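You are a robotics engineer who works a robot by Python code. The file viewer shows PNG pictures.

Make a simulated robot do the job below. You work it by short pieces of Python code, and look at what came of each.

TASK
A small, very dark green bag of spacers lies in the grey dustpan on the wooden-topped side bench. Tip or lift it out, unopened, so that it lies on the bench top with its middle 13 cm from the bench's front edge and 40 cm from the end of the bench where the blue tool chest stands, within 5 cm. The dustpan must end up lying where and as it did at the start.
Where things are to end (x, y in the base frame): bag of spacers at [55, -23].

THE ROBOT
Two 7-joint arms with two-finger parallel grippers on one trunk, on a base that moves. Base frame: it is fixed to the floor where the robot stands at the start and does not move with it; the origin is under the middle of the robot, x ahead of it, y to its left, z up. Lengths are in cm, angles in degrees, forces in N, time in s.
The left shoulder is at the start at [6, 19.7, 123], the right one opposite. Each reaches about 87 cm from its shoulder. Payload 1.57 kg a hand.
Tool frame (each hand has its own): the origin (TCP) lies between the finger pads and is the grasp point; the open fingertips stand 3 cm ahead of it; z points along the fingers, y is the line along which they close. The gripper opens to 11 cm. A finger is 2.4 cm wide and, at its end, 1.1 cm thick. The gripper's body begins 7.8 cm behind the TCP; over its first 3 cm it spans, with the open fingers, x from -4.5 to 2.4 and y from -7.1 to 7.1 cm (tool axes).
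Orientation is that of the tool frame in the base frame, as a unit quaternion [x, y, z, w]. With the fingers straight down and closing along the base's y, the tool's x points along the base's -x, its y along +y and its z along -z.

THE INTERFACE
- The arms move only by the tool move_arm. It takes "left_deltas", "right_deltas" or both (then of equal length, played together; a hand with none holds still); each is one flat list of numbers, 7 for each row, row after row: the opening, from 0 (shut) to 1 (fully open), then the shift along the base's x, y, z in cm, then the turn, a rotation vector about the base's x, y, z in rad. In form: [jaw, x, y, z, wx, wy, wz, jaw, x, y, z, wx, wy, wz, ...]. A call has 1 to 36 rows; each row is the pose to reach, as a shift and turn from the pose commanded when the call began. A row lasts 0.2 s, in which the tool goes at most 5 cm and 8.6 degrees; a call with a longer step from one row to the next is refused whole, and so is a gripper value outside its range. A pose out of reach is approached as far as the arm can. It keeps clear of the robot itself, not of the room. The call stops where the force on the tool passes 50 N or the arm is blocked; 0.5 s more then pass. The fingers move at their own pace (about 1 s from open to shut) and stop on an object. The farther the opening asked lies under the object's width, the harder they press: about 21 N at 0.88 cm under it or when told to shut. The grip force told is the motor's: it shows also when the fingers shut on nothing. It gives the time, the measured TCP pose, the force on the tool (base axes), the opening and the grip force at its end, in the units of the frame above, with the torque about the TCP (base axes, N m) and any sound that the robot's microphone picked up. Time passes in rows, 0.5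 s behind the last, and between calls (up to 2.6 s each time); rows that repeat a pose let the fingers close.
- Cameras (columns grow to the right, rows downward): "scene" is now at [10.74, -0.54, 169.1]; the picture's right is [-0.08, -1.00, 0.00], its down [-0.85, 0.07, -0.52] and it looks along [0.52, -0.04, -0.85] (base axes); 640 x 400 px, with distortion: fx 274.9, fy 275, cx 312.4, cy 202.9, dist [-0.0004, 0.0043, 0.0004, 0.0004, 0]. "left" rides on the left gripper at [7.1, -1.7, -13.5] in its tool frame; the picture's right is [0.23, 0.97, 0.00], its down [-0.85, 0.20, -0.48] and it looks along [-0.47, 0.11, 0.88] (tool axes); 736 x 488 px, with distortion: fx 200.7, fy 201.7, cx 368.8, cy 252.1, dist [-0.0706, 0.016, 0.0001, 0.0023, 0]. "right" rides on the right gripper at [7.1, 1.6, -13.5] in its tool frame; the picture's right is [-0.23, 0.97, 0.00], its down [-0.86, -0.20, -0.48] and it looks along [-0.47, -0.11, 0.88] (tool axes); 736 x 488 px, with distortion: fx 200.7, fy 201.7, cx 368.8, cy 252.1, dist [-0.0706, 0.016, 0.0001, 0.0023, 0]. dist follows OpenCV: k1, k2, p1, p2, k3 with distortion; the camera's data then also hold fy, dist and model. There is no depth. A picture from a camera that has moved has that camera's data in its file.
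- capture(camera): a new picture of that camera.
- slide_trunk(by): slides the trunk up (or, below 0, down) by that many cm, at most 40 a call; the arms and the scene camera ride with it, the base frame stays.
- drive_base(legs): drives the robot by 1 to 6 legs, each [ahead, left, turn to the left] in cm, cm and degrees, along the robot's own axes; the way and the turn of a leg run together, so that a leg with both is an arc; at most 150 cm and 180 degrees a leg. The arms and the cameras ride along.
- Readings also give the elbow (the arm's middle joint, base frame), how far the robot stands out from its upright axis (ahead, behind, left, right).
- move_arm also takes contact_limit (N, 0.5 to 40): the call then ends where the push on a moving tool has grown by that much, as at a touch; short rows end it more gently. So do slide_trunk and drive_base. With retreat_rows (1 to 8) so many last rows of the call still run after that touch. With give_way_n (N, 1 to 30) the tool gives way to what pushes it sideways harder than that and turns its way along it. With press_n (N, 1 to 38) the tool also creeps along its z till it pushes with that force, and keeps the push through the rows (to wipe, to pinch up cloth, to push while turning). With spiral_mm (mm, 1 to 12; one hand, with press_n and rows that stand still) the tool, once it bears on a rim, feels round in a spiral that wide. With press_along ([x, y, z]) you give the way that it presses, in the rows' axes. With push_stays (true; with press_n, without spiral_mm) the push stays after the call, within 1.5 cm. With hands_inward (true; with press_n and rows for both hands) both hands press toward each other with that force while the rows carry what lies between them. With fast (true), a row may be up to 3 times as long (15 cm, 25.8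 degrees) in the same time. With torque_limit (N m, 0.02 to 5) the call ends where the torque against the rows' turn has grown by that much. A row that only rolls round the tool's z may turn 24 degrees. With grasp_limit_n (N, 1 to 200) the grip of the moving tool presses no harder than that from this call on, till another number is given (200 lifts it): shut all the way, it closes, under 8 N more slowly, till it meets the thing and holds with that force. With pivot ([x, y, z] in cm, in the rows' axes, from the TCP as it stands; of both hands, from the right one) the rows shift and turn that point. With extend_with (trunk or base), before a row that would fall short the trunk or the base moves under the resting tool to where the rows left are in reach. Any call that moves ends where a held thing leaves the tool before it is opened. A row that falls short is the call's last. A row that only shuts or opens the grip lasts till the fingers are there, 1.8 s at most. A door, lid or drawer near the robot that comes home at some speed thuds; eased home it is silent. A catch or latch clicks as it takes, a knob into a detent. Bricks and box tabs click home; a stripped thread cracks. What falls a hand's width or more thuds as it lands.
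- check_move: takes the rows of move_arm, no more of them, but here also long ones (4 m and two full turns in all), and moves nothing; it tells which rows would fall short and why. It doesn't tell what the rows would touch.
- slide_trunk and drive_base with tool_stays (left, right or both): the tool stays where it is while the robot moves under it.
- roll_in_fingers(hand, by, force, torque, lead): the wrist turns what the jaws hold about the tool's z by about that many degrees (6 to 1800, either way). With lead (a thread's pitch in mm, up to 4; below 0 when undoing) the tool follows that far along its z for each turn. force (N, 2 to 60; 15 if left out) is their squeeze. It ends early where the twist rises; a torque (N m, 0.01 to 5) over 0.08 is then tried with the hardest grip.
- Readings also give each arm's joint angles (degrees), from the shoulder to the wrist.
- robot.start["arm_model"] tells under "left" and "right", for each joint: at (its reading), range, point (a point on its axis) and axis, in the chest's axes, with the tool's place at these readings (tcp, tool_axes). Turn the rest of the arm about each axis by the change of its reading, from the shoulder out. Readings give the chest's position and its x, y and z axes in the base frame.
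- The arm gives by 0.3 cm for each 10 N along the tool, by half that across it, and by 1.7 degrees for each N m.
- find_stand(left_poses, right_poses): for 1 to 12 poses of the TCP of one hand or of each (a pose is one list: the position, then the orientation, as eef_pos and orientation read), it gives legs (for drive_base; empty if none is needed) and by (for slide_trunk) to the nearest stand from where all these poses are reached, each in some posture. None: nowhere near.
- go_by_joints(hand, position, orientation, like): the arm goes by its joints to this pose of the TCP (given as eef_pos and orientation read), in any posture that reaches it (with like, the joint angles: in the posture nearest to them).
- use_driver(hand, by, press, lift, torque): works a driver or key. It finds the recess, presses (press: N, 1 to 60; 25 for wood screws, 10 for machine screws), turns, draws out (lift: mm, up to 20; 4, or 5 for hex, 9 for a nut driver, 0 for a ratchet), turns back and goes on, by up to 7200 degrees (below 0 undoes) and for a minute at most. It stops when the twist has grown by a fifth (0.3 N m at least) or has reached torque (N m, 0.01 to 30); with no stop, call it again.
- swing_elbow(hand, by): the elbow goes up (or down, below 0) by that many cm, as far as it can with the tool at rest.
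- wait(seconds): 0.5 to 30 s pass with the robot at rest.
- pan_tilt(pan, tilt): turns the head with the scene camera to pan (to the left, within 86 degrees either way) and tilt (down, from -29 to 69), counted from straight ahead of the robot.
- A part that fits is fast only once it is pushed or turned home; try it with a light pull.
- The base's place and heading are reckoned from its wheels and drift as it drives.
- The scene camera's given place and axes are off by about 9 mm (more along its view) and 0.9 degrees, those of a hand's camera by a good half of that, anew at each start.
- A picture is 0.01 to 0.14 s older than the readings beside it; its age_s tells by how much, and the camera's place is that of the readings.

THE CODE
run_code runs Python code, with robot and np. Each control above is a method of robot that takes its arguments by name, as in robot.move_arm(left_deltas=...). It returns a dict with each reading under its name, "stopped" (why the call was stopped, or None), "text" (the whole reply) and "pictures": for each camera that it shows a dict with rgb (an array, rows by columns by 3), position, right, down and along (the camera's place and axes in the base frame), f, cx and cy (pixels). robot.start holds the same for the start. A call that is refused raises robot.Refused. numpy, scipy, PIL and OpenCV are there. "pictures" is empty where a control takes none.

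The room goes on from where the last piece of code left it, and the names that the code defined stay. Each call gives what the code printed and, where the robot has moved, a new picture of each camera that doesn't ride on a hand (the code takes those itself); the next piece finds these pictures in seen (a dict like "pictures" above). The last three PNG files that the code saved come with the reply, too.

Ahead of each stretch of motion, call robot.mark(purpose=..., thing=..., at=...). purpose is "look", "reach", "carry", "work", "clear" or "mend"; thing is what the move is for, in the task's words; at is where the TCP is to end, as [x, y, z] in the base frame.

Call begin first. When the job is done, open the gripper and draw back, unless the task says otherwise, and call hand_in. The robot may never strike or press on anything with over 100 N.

Request:
begin()

```text
The code runs in /workdir/runs/start0.
t: 0.0
left_eef_pos: [43.79, 22.19, 109.96]
left_orientation: [-0.001, 1.0, 0.0, -0.001]
left_ft_force: [0.3, 0.7, -1.0]
left_torque: [-0.01, 0.0, 0.01]
left_gripper_width: 11.01
left_grip_force: 0.1
left_joint angles: [4.5, 15.7, 0.9, 115.0, -0.3, 49.2, -3.3]
left_elbow: [17.7, 20.86, 151.77]
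right_eef_pos: [36.12, -11.97, 118.23]
right_orientation: [0.001, 1.0, -0.001, 0.001]
right_ft_force: [-0.1, -0.4, -0.3]
right_torque: [0.04, 0.01, 0.0]
right_gripper_width: 10.97
right_grip_force: 0.1
right_joint angles: [-11.4, -2.7, 3.1, 121.1, 0.1, 61.6, 14.4]
right_elbow: [8.11, -19.14, 154.14]
trunk travel left (down, up): [-72.5, 26.5]
robot x, y, heading: [0.01, -0.01, 0.0]
stands out: [48.2, 28.9, 29.2, 27.6]
chest position: [0.24, -0.01, 123.0]
chest axes: [[1.0, 0.0, -0.0016], [0.0, 1.0, -0.0003], [0.0016, 0.0003, 1.0]]
head pan, tilt: [-4.5, 58.6]
at 0 s; pictures: scene
```

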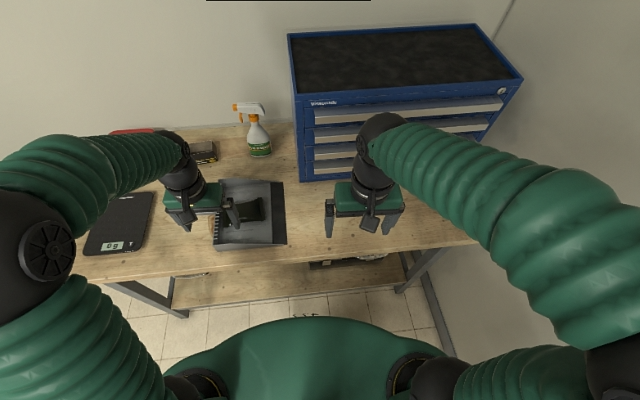

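```python
from PIL import Image
import cv2, json
print(robot.start.keys())
print({k:v for k,v in robot.start.items() if k not in ('pictures','text')})
P={}
for c in ['scene','left','right']:
    r=robot.capture(camera=c)
    p=r['pictures'][c]
    P[c]=p
    print(c,{k:v for k,v in p.items() if k!='rgb'})
    im=Image.fromarray(p['rgb'])
    im=im.resize((im.width*2,im.height*2),Image.LANCZOS)
    im.save(f'{c}0.png')
```

```text
dict_keys(['stopped', 'text', 't', 'left_eef_pos', 'left_orientation', 'left_ft_force', 'left_torque', 'left_gripper_width', 'left_grip_force', 'left_joint angles', 'left_elbow', 'right_eef_pos', 'right_orientation', 'right_ft_force', 'right_torque', 'right_gripper_width', 'right_grip_force', 'right_joint angles', 'right_elbow', 'trunk travel left (down, up)', 'robot x, y, heading', 'stands out', 'chest position', 'chest axes', 'head pan, tilt', 'pictures', 'arm_model'])
{'stopped': None, 't': 0.0, 'left_eef_pos': [43.79, 22.19, 109.96], 'left_orientation': [-0.001, 1.0, 0.0, -0.001], 'left_ft_force': [0.3, 0.7, -1.0], 'left_torque': [-0.01, 0.0, 0.01], 'left_gripper_width': 11.01, 'left_grip_force': 0.1, 'left_joint angles': [4.5, 15.7, 0.9, 115.0, -0.3, 49.2, -3.3], 'left_elbow': [17.7, 20.86, 151.77], 'right_eef_pos': [36.12, -11.97, 118.23], 'right_orientation': [0.001, 1.0, -0.001, 0.001], 'right_ft_force': [-0.1, -0.4, -0.3], 'right_torque': [0.04, 0.01, 0.0], 'right_gripper_width': 10.97, 'right_grip_force': 0.1, 'right_joint angles': [-11.4, -2.7, 3.1, 121.1, 0.1, 61.6, 14.4], 'right_elbow': [8.11, -19.14, 154.14], 'trunk travel left (down, up)': [-72.5, 26.5], 'robot x, y, heading': [0.01, -0.01, 0.0], 'stands out': [48.2, 28.9, 29.2, 27.6], 'chest position': [0.24, -0.01, 123.0], 'chest axes': [[1.0, 0.0, -0.0016], [0.0, 1.0, -0.0003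], [0.0016, 0.0003, 1.0]], 'head pan, tilt': [-4.5, 58.6], 'arm_model': {'left': {'at': [4.48, 15.74, 0.95, 115.04, -0.34, 49.18, -3.34], 'range': [[-129.0, 129.0], [-18.0, 155.0], [-147.0, 147.0], [2.0, 147.0], [-164.0, 164.0], [-115.0, 115.0], [-172.0, 172.0]], 'point': [[5.82, 19.69, -9.89], [5.8, 19.68, 0.11], [8.31, 19.88, 9.09], [17.57, 20.54, 29.07], [27.37, 21.14, 25.3], [43.29, 22.07, 11.59], [43.31, 22.07, 4.59]], 'axis': [[-0.0016, -0.0003, 1.0], [-0.078, 0.997, 0.0002], [-0.2689, -0.0209, -0.9629], [-0.0622, 0.9981, -0.0043], [-0.757, -0.0443, 0.6519], [-0.0583, 0.9983, 0.0002], [-0.0022, -0.0003, 1.0]], 'slides': [False, False, False, False, False, False, False], 'tcp': [43.35, 22.08, -12.71], 'tool_axes': [[-1.0, -0.0001, -0.0022], [-0.0001, 1.0, 0.0003], [0.0022, 0.0003, -1.0]]}, 'right': {'at': [-11.38, -2.73, 3.08, 121.09, 0.11, 61.6, 14.39], 'range': [[-129.0, 129.0], [-18.0, 155.0], [-147.0, 147.0], [2.0, 147.0], [-164.0, 164.0], [-115.0, 115.0], [-172.0, 172.0]], 'point': [[5.82, -19.75, -9.9], [5.8, -19.75, 0.1], [5.35, -19.84, 9.41], [7.73, -19.17, 31.3], [17.81, -16.58, 29.74], [35.76, -11.98, 19.77], [35.77, -11.98, 12.77]], 'axis': [[0.0016, 0.0003, -1.0], [-0.1972, 0.9804, 0.0], [-0.0482, -0.0097, 0.9988], [-0.2495, 0.9684, -0.0027], [0.8532, 0.2185, -0.4736], [-0.2486, 0.9686, -0.001], [0.0025, -0.0004, -1.0]], 'slides': [False, False, False, False, False, False, False], 'tcp': [35.82, -11.99, -4.53], 'tool_axes': [[-1.0, -0.0001, -0.0025], [-0.0001, 1.0, -0.0004], [0.0025, -0.0004, -1.0]]}}}
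scene {'position': array([ 10.74,  -0.54, 169.1 ]), 'right': array([-7.840e-02, -9.969e-01,  4.000e-04]), 'down': array([-0.8516,  0.0668, -0.5199]), 'along': array([ 0.5182, -0.0411, -0.8543]), 'f': 274.9, 'cx': 312.4, 'cy': 202.9, 'fy': 275.0, 'dist': array([-0.0004,  0.0043,  0.0004,  0.0004,  0.    ]), 'model': 'radial', 'age_s': 0.029}
left {'position': array([ 36.57,  20.53, 123.52]), 'right': array([-2.277e-01,  9.737e-01,  5.000e-04]), 'down': array([0.8557, 0.1998, 0.4774]), 'along': array([ 0.4647,  0.1091, -0.8787]), 'f': 200.7, 'cx': 368.8, 'cy': 252.1, 'fy': 201.7, 'dist': array([-0.0706,  0.016 ,  0.0001,  0.0023,  0.    ]), 'model': 'radial', 'age_s': 0.035}
right {'position': array([ 29.16, -10.19, 131.67]), 'right': array([ 0.2267,  0.974 , -0.0026]), 'down': array([ 0.8558, -0.198 ,  0.4779]), 'along': array([ 0.465 , -0.1106, -0.8783]), 'f': 200.7, 'cx': 368.8, 'cy': 252.1, 'fy': 201.7, 'dist': array([-0.0706,  0.016 ,  0.0001,  0.0023,  0.    ]), 'model': 'radial', 'age_s': 0.034}
at 0 s; pictures: scene0.png, left0.png, right0.png
```

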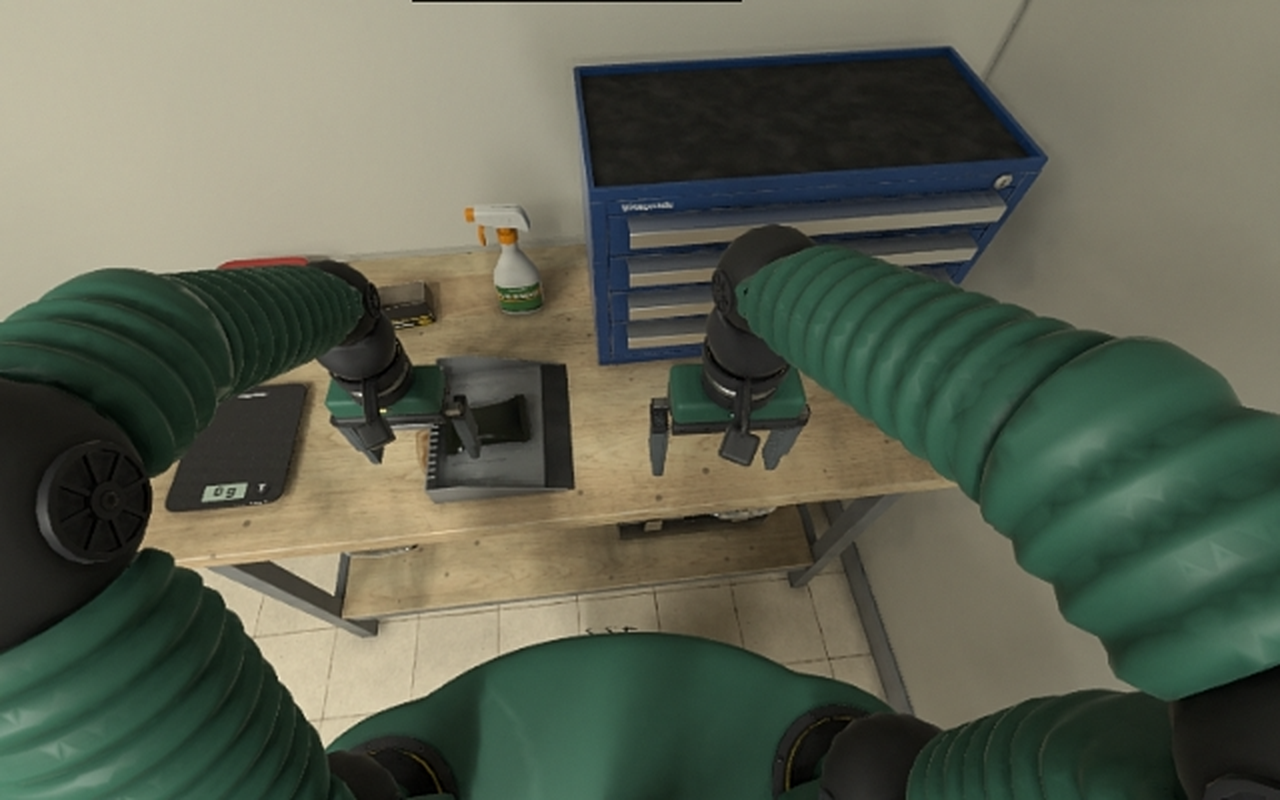

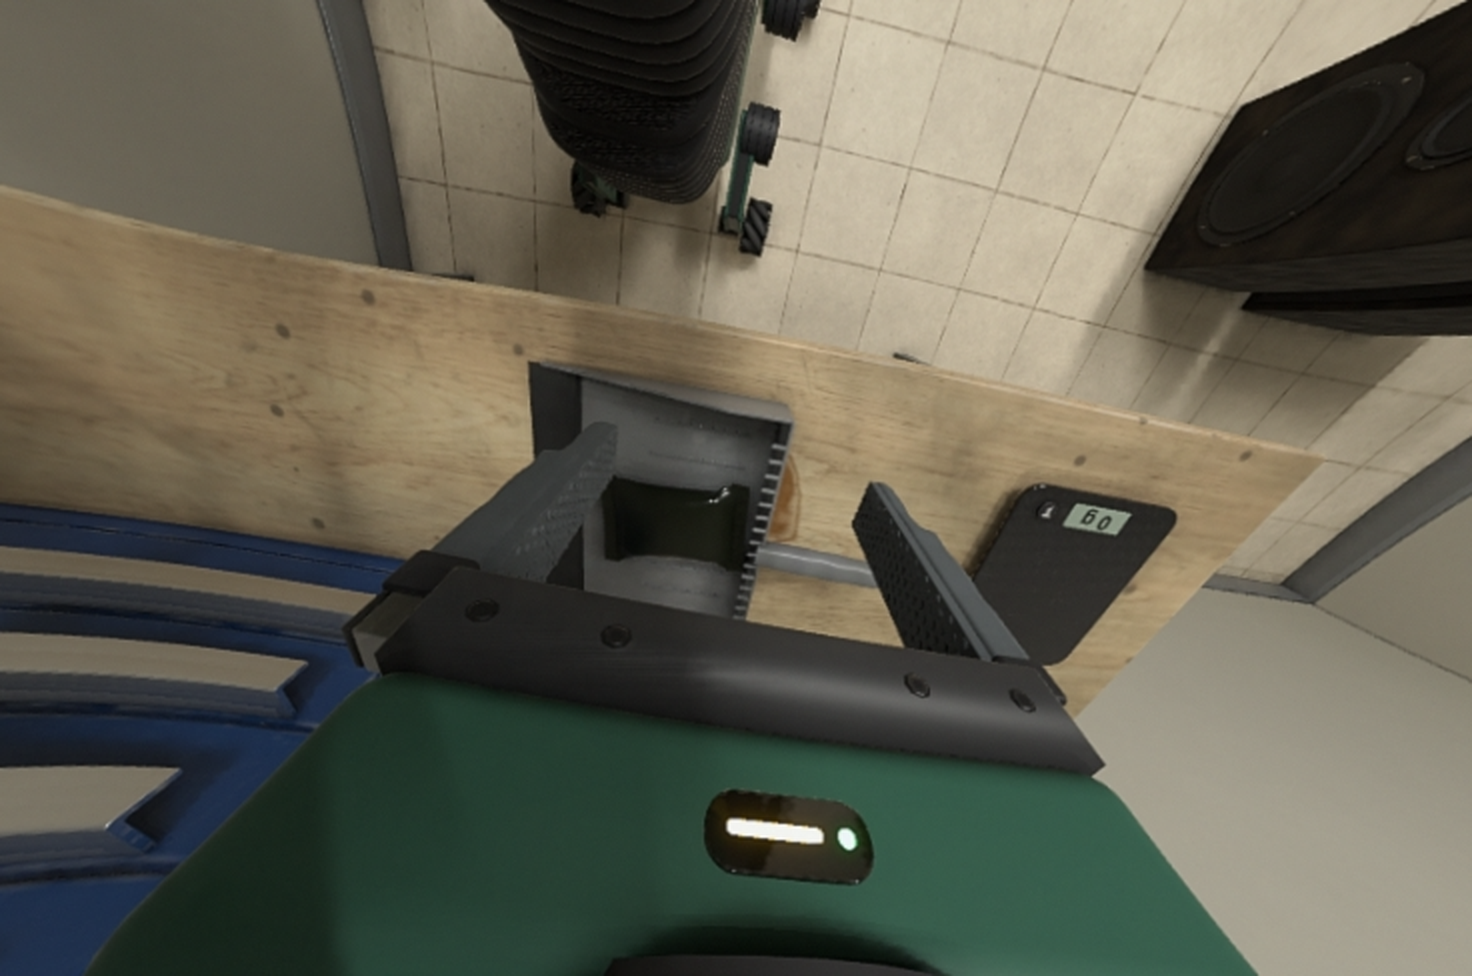

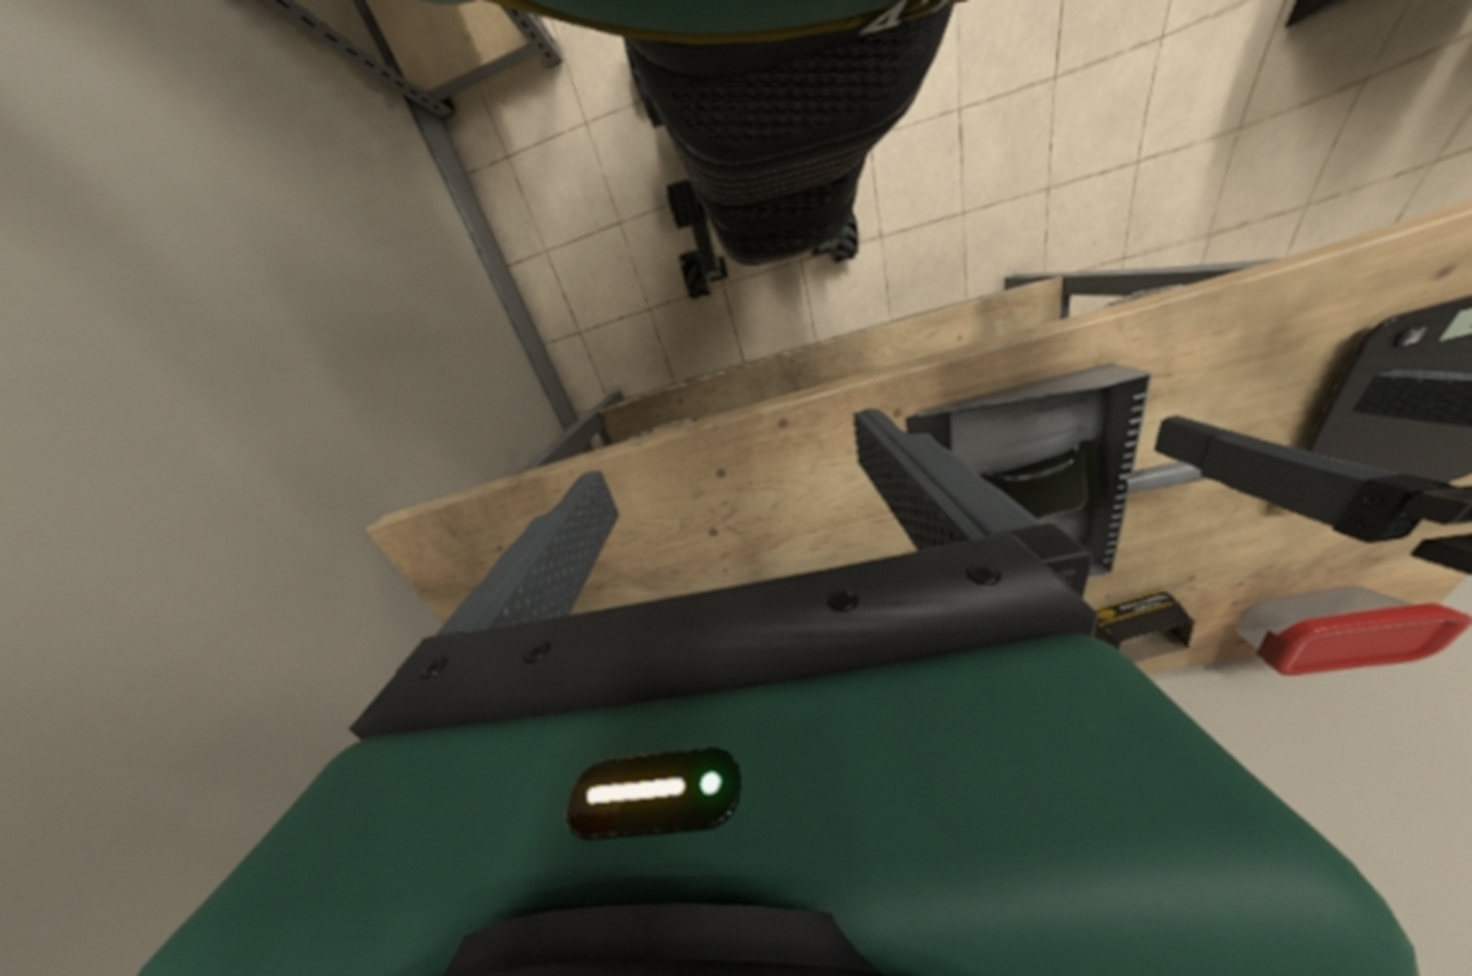

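```python
def ray(p,u,v):
    K=np.array([[p['f'],0,p['cx']],[0,p['fy'],p['cy']],[0,0,1]])
    x=cv2.undistortPointsIter(np.array([[[u,v]]],float),K,np.array(p['dist']),None,None,(3,100,1e-9))[0,0]
    d=p['right']*x[0]+p['down']*x[1]+p['along']
    return np.array(p['position']),d/np.linalg.norm(d)
def onz(p,u,v,z):
    o,d=ray(p,u,v); return o+d*(z-o[2])/d[2]
def tri(obs):
    A=np.zeros((3,3));b=np.zeros(3);R=[]
    for p,u,v in obs:
        o,d=ray(p,u,v);M=np.eye(3)-np.outer(d,d);A+=M;b+=M@o;R.append((o,M))
    X=np.linalg.solve(A,b)
    return X.round(2),[round(np.linalg.norm(M@(X-o)),2) for o,M in R]
def proj(p,X):
    X=np.atleast_2d(np.array(X,float))-p['position']
    C=np.stack([X@p['right'],X@p['down'],X@p['along']],1)
    K=np.array([[p['f'],0,p['cx']],[0,p['fy'],p['cy']],[0,0,1]])
    return cv2.projectPoints(C,np.zeros(3),np.zeros(3),K,np.array(p['dist']))[0][:,0]
def crop(p,x0,y0,x1,y1,s,name,gamma=0.7,step=10):
    a=p['rgb'][y0:y1,x0:x1].astype(float)/255
    a=(a**gamma*255).astype(np.uint8)
    a=cv2.resize(a,None,fx=s,fy=s,interpolation=cv2.INTER_CUBIC)
    a=np.ascontiguousarray(a)
    for x in range((x0+step-1)//step*step,x1,step):
        X=int((x-x0+.5)*s);cv2.line(a,(X,0),(X,8),(255,255,0),1);cv2.putText(a,str(x),(X-12,20),0,0.4,(255,255,0),1)
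    for y in range((y0+step-1)//step*step,y1,step):
        Y=int((y-y0+.5)*s);cv2.line(a,(0,Y),(8,Y),(255,255,0),1);cv2.putText(a,str(y),(10,Y+4),0,0.4,(255,255,0),1)
    Image.fromarray(a).save(name)
crop(P['scene'],190,165,310,265,10,'cs.png')
crop(P['left'],250,165,450,320,6,'cl.png')
crop(P['right'],440,170,610,300,7,'cr.png')
```

```text
at 0 s; pictures: cs.png, cl.png, cr.png
```

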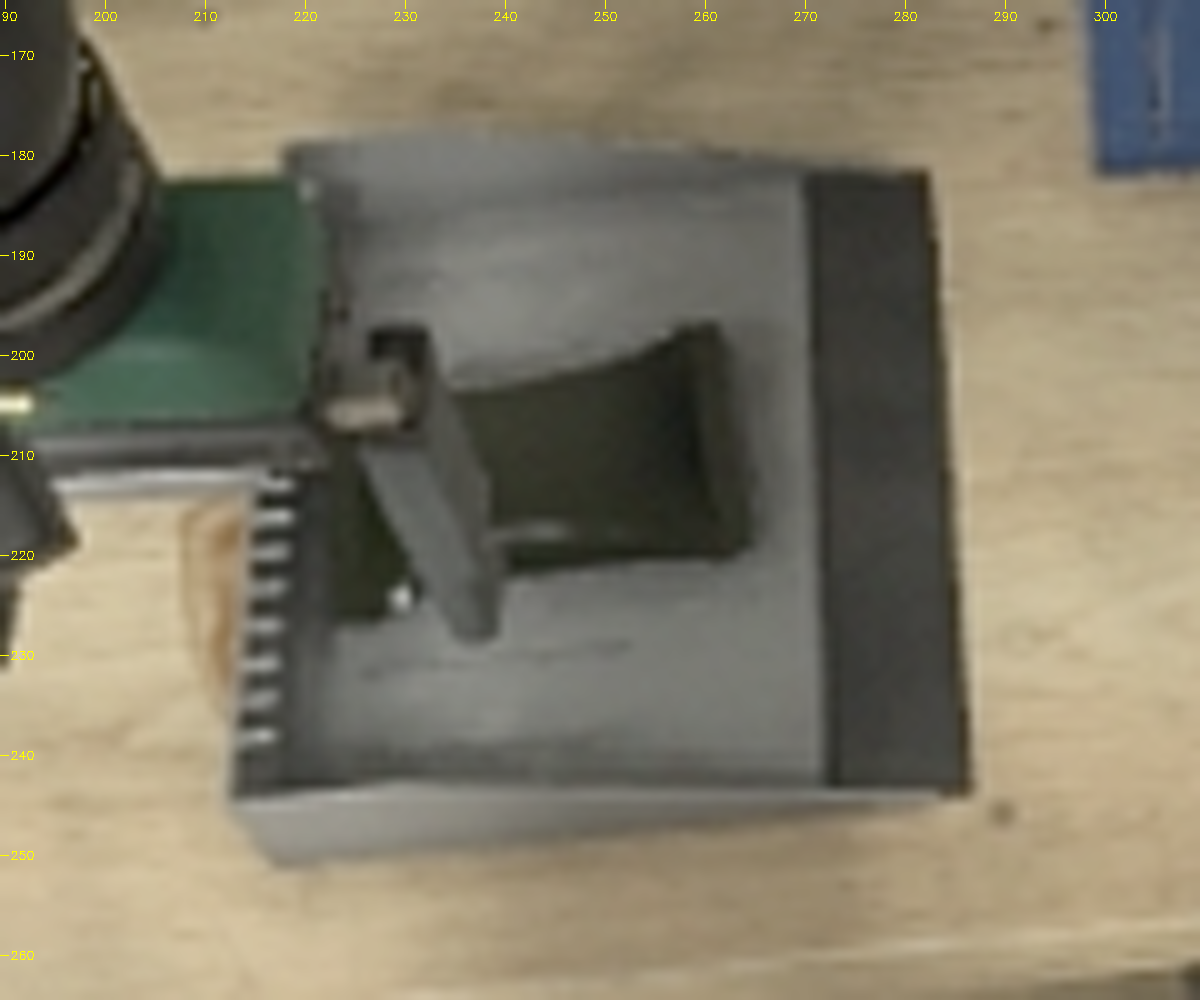

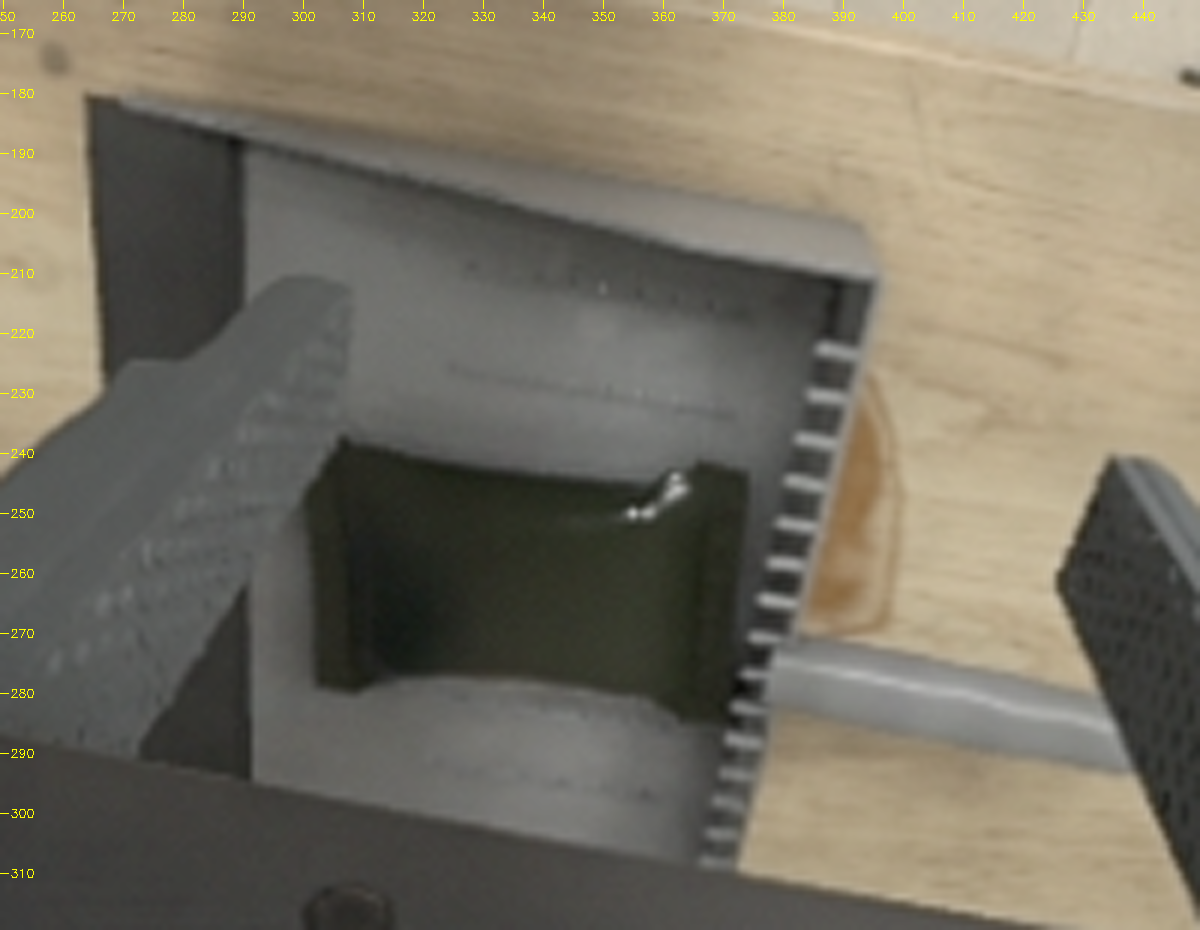

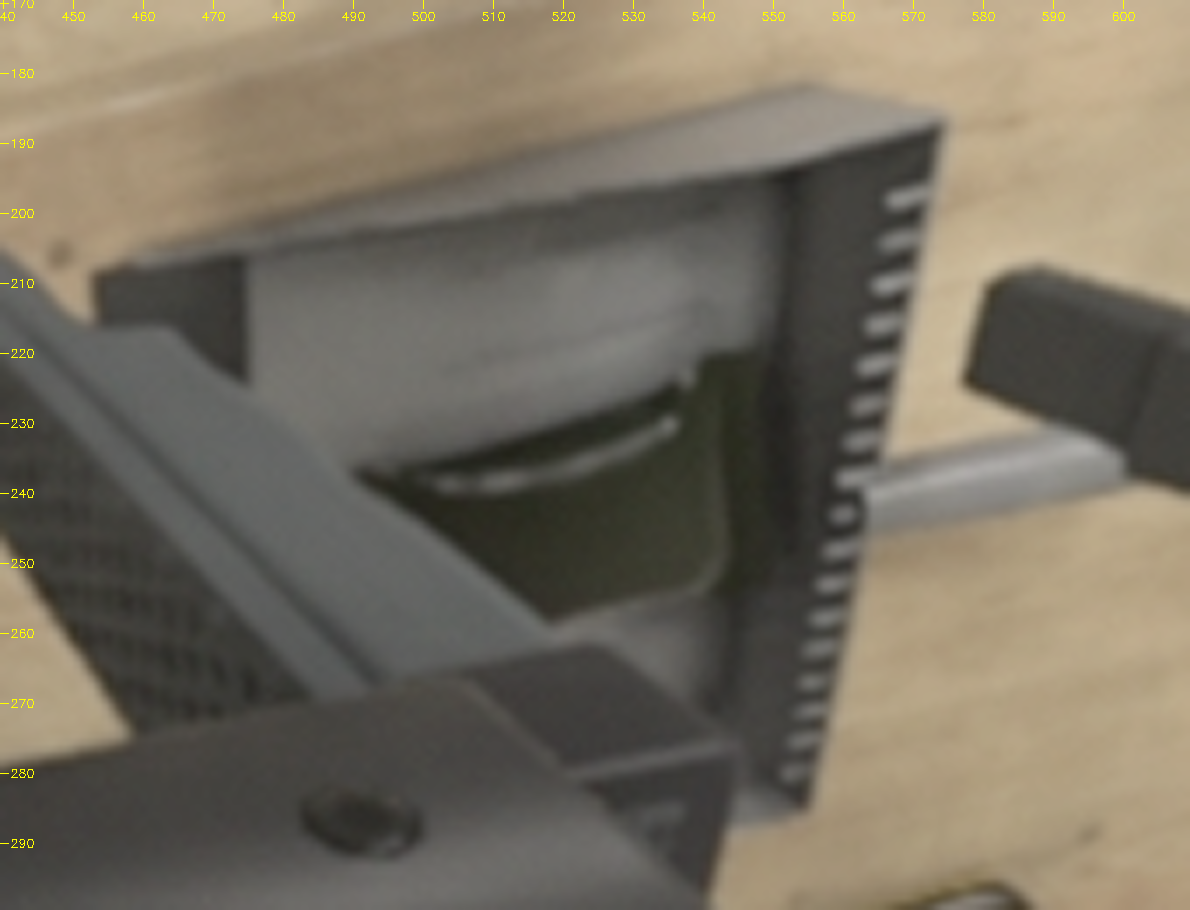

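```python
S,L,R=P['scene'],P['left'],P['right']
print('knot',tri([(S,289.7,245.7),(L,258.5,174.3),(R,448,206)]))
print('lip near',tri([(S,286.7,244),(L,263.7,180.3),(R,452.7,208.7)]))
print('back top near',tri([(S,212.5,244.3),(L,396,211),(R,574.5,186.7)]))
print('back bottom near',tri([(S,217,251),(L,393,202),(R,555,182)]))
print('back top far',tri([(S,217.8,179),(R,555,285)]))
print('bag corner far right',tri([(S,261,197),(L,302.5,279)]))
print('bag corner near right',tri([(S,264.5,219),(L,300.5,240)]))
print('bag corner near left',tri([(S,222,226.5),(L,374,243),(R,548,219.5)]))
print('bag corner near left2',tri([(L,366,241.7),(R,539,220.5)]))
print('bag corner far left',tri([(L,371,285),(R,546,254.5)]))
print('knots',tri([(L,184,148.5),(R,391,211.5)]),tri([(L,141,165.5),(R,360.3,236.5)]),tri([(L,138.5,205),(R,356.5,266)]))
```

```text
knot (array([44.5 ,  3.77, 89.14]), [np.float64(0.24), np.float64(0.22), np.float64(0.04)])
lip near (array([45.23,  4.69, 89.22]), [np.float64(0.34), np.float64(0.26), np.float64(0.08)])
back top near (array([44.33, 26.39, 94.  ]), [np.float64(0.27), np.float64(0.21), np.float64(0.18)])
back bottom near (array([44.19, 26.43, 89.28]), [np.float64(0.23), np.float64(0.18), np.float64(0.11)])
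back top far (array([67.27, 26.55, 95.15]), [np.float64(0.05), np.float64(0.05)])
bag corner far right (array([62.19, 12.93, 91.1 ]), [np.float64(0.41), np.float64(0.41)])
bag corner near right (array([54.4 , 11.73, 89.76]), [np.float64(0.38), np.float64(0.38)])
bag corner near left (array([51.68, 24.98, 91.01]), [np.float64(0.11), np.float64(0.09), np.float64(0.05)])
bag corner near left2 (array([52.03, 23.68, 90.22]), [np.float64(0.15), np.float64(0.15)])
bag corner far left (array([61.46, 26.83, 90.4 ]), [np.float64(0.01), np.float64(0.01)])
knots (array([43.08, -8.57, 89.12]), [np.float64(0.07), np.float64(0.07)]) (array([ 47.32, -16.55,  89.15]), [np.float64(0.07), np.float64(0.07)]) (array([ 54.96, -19.5 ,  88.93]), [np.float64(0.01), np.float64(0.01)])
at 0 s; pictures: none, as the robot has not moved
```

```python
def ortho(p,z,x0,x1,y0,y1,s,name=None,gamma=0.7,grid=5,marks=()):
    xs=np.arange(x1,x0,-1/s);ys=np.arange(y1,y0,-1/s)
    X,Y=np.meshgrid(xs,ys,indexing='ij')
    uv=proj(p,np.stack([X.ravel(),Y.ravel(),np.full(X.size,z)],1)).reshape(X.shape+(2,)).astype(np.float32)
    a=cv2.remap(p['rgb'],uv[...,0],uv[...,1],cv2.INTER_CUBIC)
    a=np.ascontiguousarray(((a/255.)**gamma*255).astype(np.uint8))
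    b=a.copy()
    for x in range(int(np.ceil(x0/grid))*grid,int(x1)+1,grid):
        r=int((x1-x)*s);cv2.line(b,(0,r),(a.shape[1],r),(255,255,0),1);cv2.putText(a,str(x),(2,r-2),0,0.4,(255,0,0),1)
    for y in range(int(np.ceil(y0/grid))*grid,int(y1)+1,grid):
        c=int((y1-y)*s);cv2.line(b,(c,0),(c,a.shape[0]),(255,255,0),1);cv2.putText(a,str(y),(c+2,12),0,0.4,(255,0,0),1)
    a=cv2.addWeighted(a,.75,b,.25,0)
    for m in marks: cv2.drawMarker(a,(int((y1-m[1])*s),int((x1-m[0])*s)),(255,0,255),cv2.MARKER_CROSS,12,1)
    if name: Image.fromarray(a).save(name)
    return a
ortho(S,89.1,30,100,-75,75,9,'o1.png',marks=[(55,-23)])
a=ortho(L,90.8,40,72,0,35,20); b=ortho(S,90.8,40,72,0,35,20)
Image.fromarray(np.hstack([a,b])).save('o2.png')
ortho(R,89.1,30,80,-75,40,10,'o3.png',marks=[(55,-23)])
print('front edge L',[onz(L,u,v,89.1).round(1) for u,v in [(5,94),(200,135),(400,172),(655,229)]])
print('front edge R',[onz(R,u,v,89.1).round(1) for u,v in [(184,264),(370,208),(730,106)]])
print('chest',[onz(S,u,v,89.1).round(1) for u,v in [(299.5,182),(350,178.5)]])
```

```text
front edge L [array([ 42.1, -30.5,  89.1]), array([40.6, -5.7, 89.1]), array([39.3, 26.4, 89.1]), array([37. , 78.3, 89.1])]
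front edge R [array([ 44.1, -64.4,  89.1]), array([ 41.2, -12.8,  89.1]), array([37.6, 52.5, 89.1])]
chest [array([68.3, -0.5, 89.1]), array([ 68.5, -18.7,  89.1])]
at 0 s; pictures: o1.png, o2.png, o3.png
```

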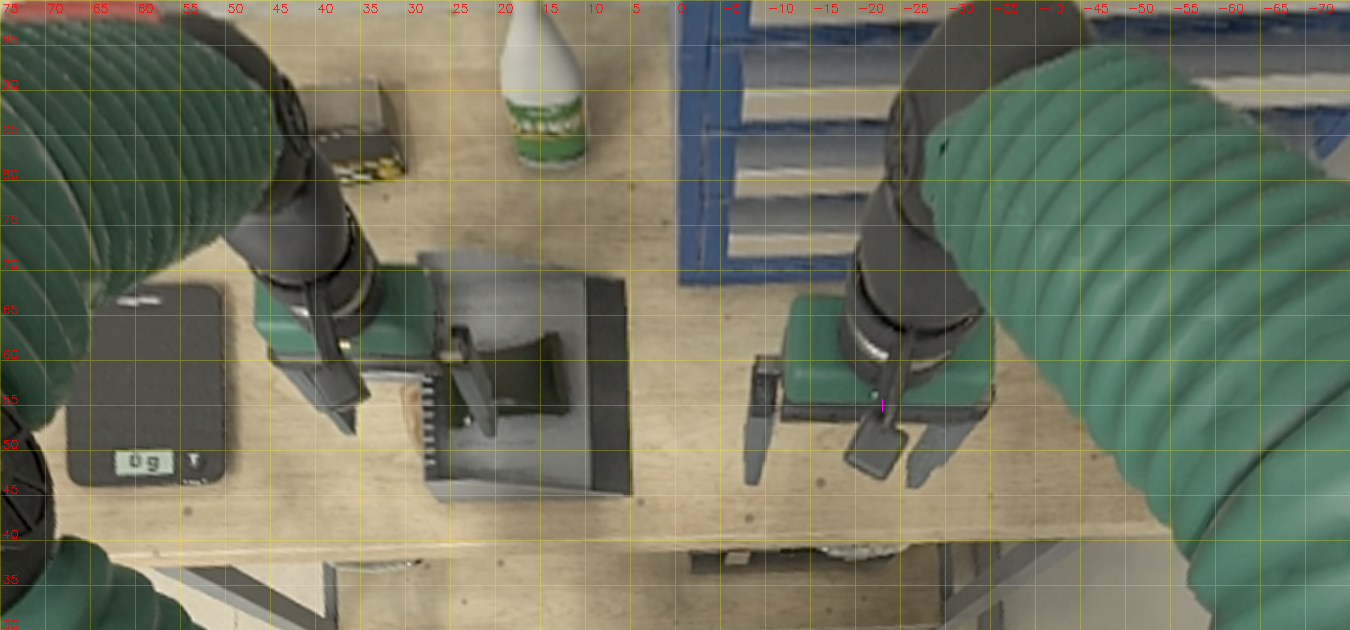

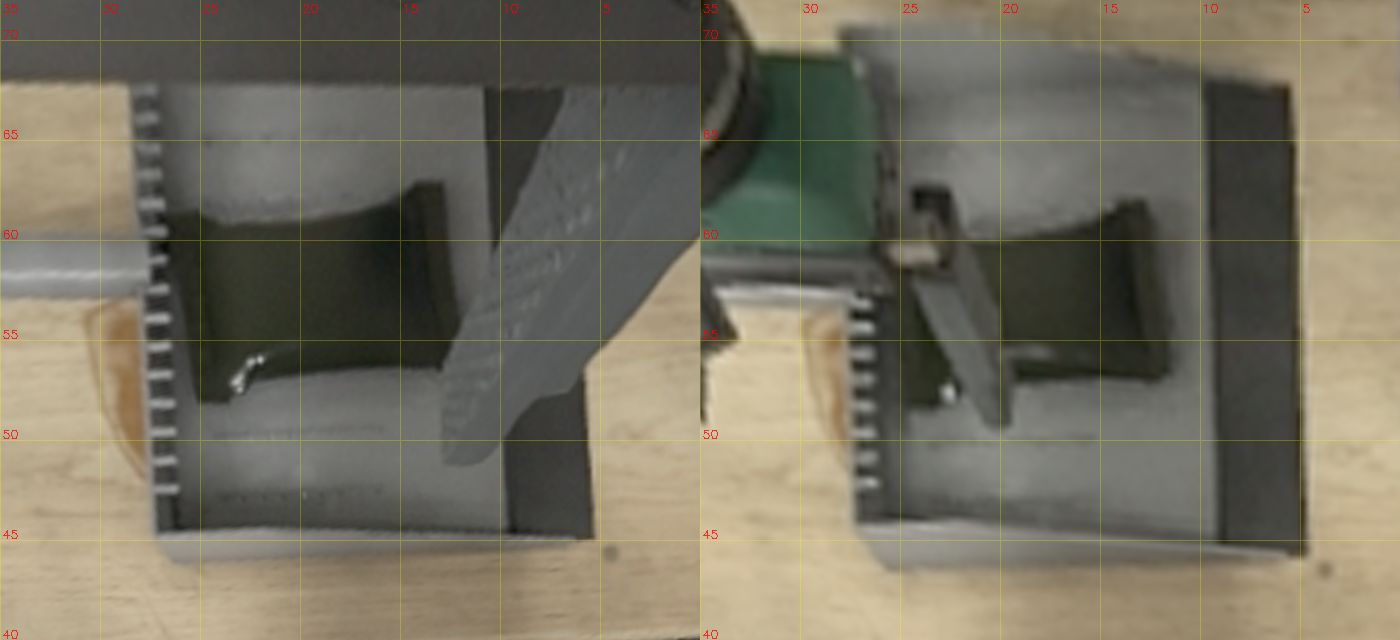

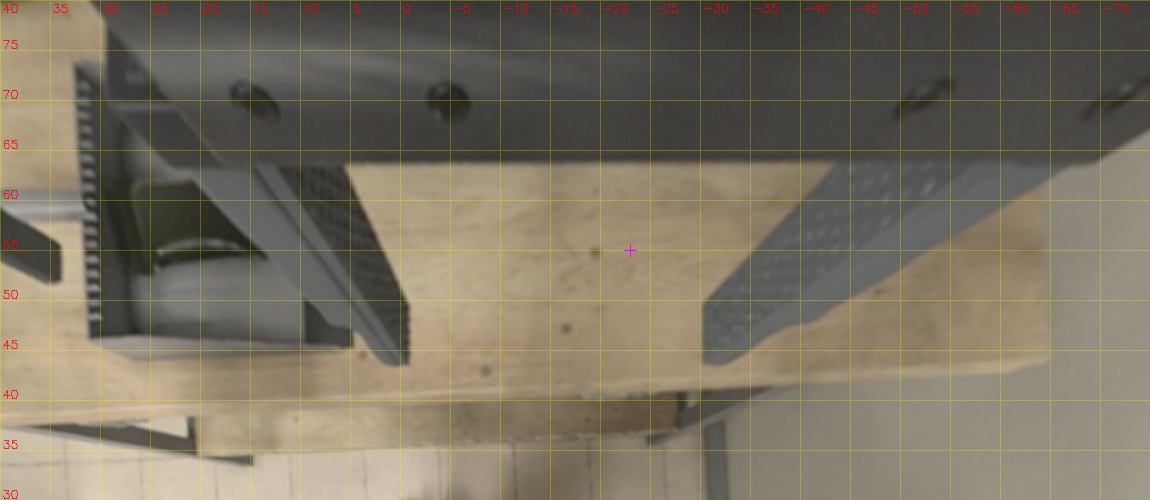

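```python
from scipy.spatial.transform import Rotation as Rot, Slerp
R0=Rot.from_quat([0,1,0,0])
def ori(yaw,lean):
    # lean: fingers tilt away from the camera side, about the closing axis
    return Rot.from_euler('z',yaw,degrees=True)*Rot.from_euler('y',-lean,degrees=True)*R0
print(ori(-82,15).as_matrix().round(2))
st=robot.start
cmd={h:(np.array(st[h+'_eef_pos']),Rot.from_quat(st[h+'_orientation'])) for h in ('left','right')}
def row(h,j,p,r):
    p0,r0=cmd[h]
    return [float(j)]+list(map(float,np.array(p)-p0))+list(map(float,(r*r0.inv()).as_rotvec()))
for lean in (0,10,15,20):
    G=np.array([57,19.3,92.7]);T=np.array([55,-23.3,92.5])
    W=[(G-10*ori(-82,lean).as_matrix()[:,2],ori(-82,lean)),(G,ori(-82,lean)),(G+[0,0,9],ori(-82,lean)),(T+[0,0,8],ori(-45,lean)),(T,ori(-45,lean)),(T+[-6,6,14],ori(-45,lean))]
    l=sum([row('left',1,p,r) for p,r in W],[])
    rr=sum([row('right',1,[32,-36,118.2],cmd['right'][1]) for _ in W],[])
    print(lean,robot.check_move(left_deltas=l,right_deltas=rr)['text'])
print('wall base',[onz(S,u,v,0).round(1) for u,v in [(425,290),(445,345)]])
```

```text
[[-0.13  0.99  0.04]
 [ 0.96  0.14 -0.26]
 [-0.26 -0.   -0.97]]
0 left hand would fall short: row 4, 5, 6 (row 4: the arm would meet the robot's body; short by 5.9 cm and 5.0 degrees; another posture of the arm reaches the last pose; with extend_with the robot looks for a place from which the rows are in reach)
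10 every row is in reach
15 every row is in reach
20 every row is in reach
wall base [array([ 46.7, -71.6,   0. ]), array([ 17. , -73.9,   0. ])]
at 0 s; pictures: scene
```

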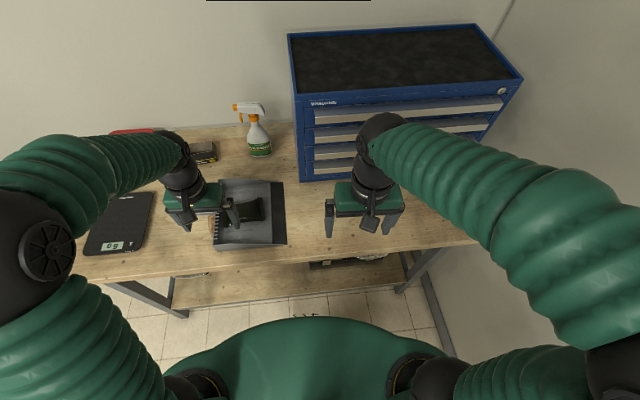

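```python
def ease(t): return t*t*(3-2*t)
def seg(h,p1,r1,n,j0,j1=None,bulge=(0,0,0)):
    p0,r0=cmd[h]; j1=j0 if j1 is None else j1
    sl=Slerp([0,1],Rot.concatenate([r0,r1]))
    out=[]
    for i in range(1,n+1):
        s=0.6*ease(i/n)+0.4*i/n
        out.append((j0+(j1-j0)*s,p0+(np.array(p1)-p0)*s+np.array(bulge)*4*s*(1-s),sl(min(s,1))))
    return out
def go(left=None,right=None,**kw):
    a={}
    for h,w in (('left',left),('right',right)):
        if w: a[h+'_deltas']=sum([row(h,*x) for x in w],[])
    r=robot.move_arm(**a,**kw)
    for h,w in (('left',left),('right',right)):
        if w:
            cmd[h]=(np.array(w[-1][1],float),w[-1][2]) if r['stopped'] is None else (np.array(r[h+'_eef_pos']),Rot.from_quat(r[h+'_orientation']))
    print(r['text'])
    return r
RG=ori(-82,15); G=np.array([57,19.3,92.7])
pre=G-10*RG.as_matrix()[:,2]
robot.mark(purpose='reach',thing='bag of spacers',at=[float(v) for v in G])
r=go(left=seg('left',pre,RG,14,1,bulge=(0,0,1)),right=seg('right',[32,-36,118.2],cmd['right'][1],14,1))
L1=robot.capture(camera='left')['pictures']['left']
S1=robot.capture(camera='scene')['pictures']['scene']
R1=robot.capture(camera='right')['pictures']['right']
Image.fromarray(L1['rgb']).resize((1472,976),Image.LANCZOS).save('l1.png')
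a=ortho(L1,90.8,42,72,2,32,20); b=ortho(S1,90.8,42,72,2,32,20)
Image.fromarray(np.hstack([a,b])).save('o2.png')
```

```text
t: 4.2
left_eef_pos: [56.26, 21.65, 102.61]
left_orientation: [0.649, 0.749, -0.086, 0.101]
left_ft_force: [-0.1, -0.5, 0.9]
left_torque: [0.03, -0.03, 0.0]
left_gripper_width: 11.01
left_grip_force: 0.0
left_joint angles: [25.1, 45.3, 23.0, 86.7, -1.2, 50.3, -89.7]
left_elbow: [28.83, 28.56, 142.38]
right_eef_pos: [32.1, -35.91, 118.42]
right_orientation: [0.001, 1.0, -0.001, 0.0]
right_ft_force: [0.5, 0.6, -0.7]
right_torque: [0.01, 0.02, 0.0]
right_gripper_width: 10.97
right_grip_force: 0.1
right_joint angles: [8.5, -3.8, -22.8, 121.6, -1.7, 61.9, -30.4]
right_elbow: [6.98, -21.17, 154.1]
left joints allow a turn about the tool's z of: [120.0, -300.0]
right joints allow a turn about the tool's z of: [200.0, -140.0]
trunk travel left (down, up): [-72.5, 26.5]
robot x, y, heading: [0.01, -0.01, 0.0]
stands out: [63.5, 28.9, 34.9, 43.1]
chest position: [0.27, -0.04, 123.0]
chest axes: [[1.0, 0.0, -0.0018], [0.0, 1.0, 0.0], [0.0018, 0.0, 1.0]]
head pan, tilt: [-4.5, 58.6]
at 4 s; pictures: scene, l1.png, o2.png
```

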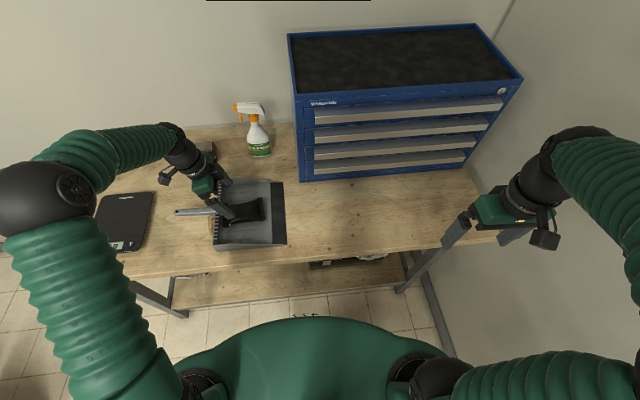

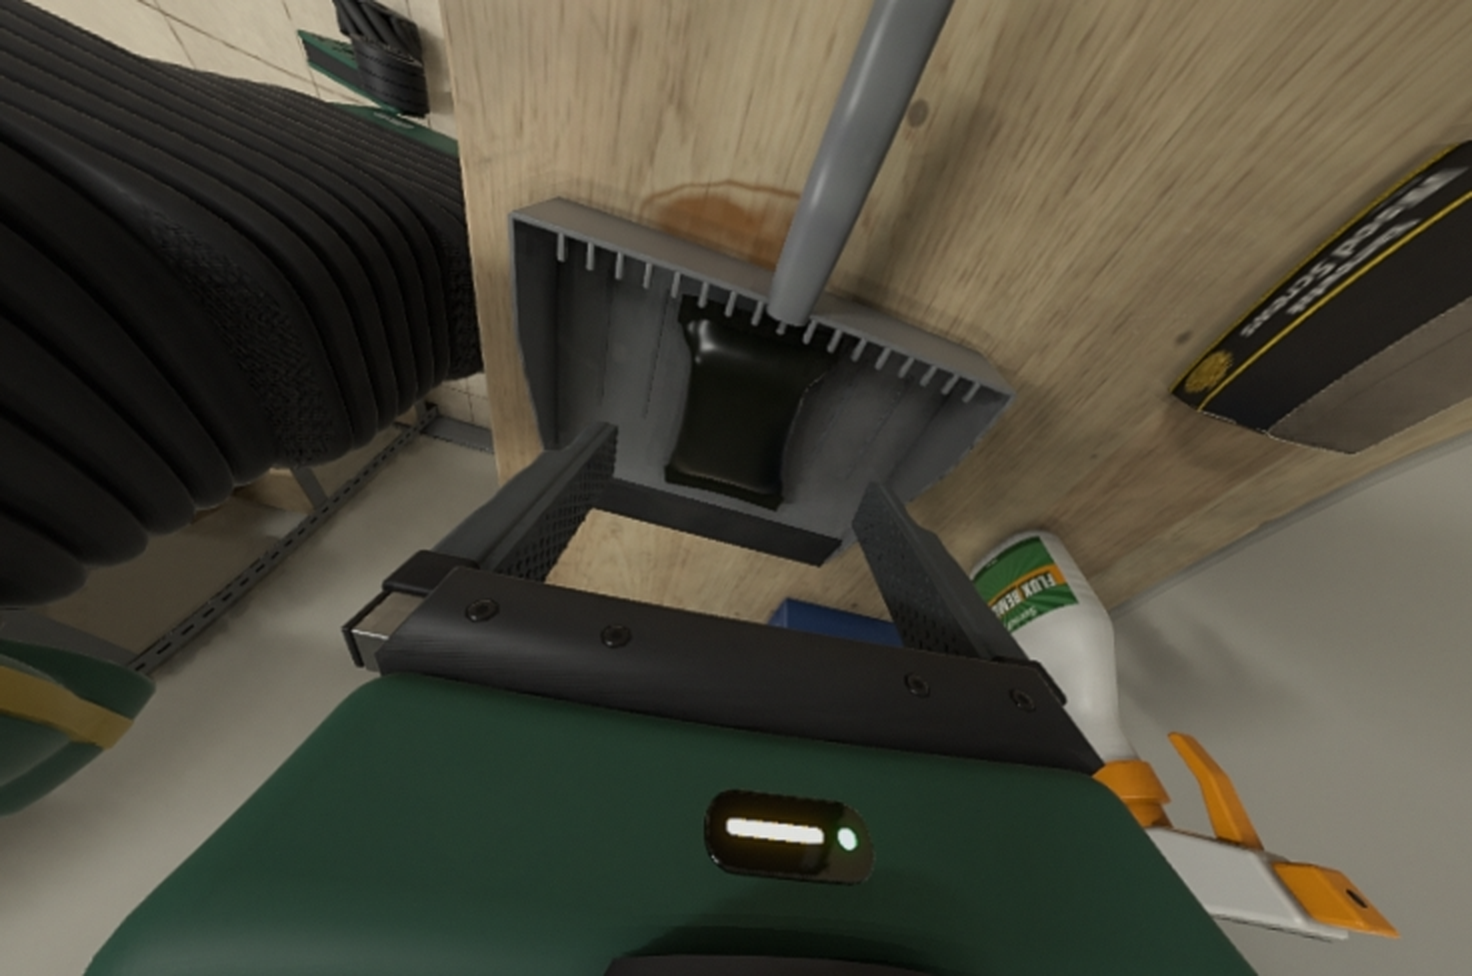

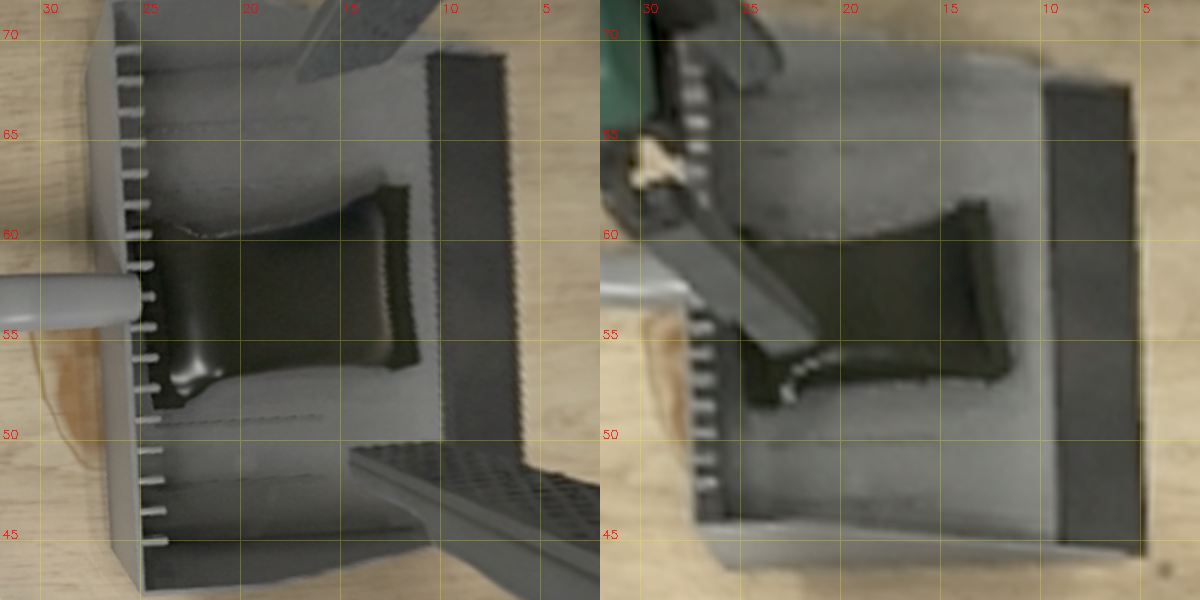

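```python
crop(L1,245,85,520,295,5,'cl.png',gamma=0.55)
crop(S1,165,165,305,265,9,'cs.png',gamma=0.6)
Image.fromarray(R1['rgb']).resize((1472,976),Image.LANCZOS).save('r1.png')
```

```text
at 4 s; pictures: cl.png, cs.png, r1.png
```

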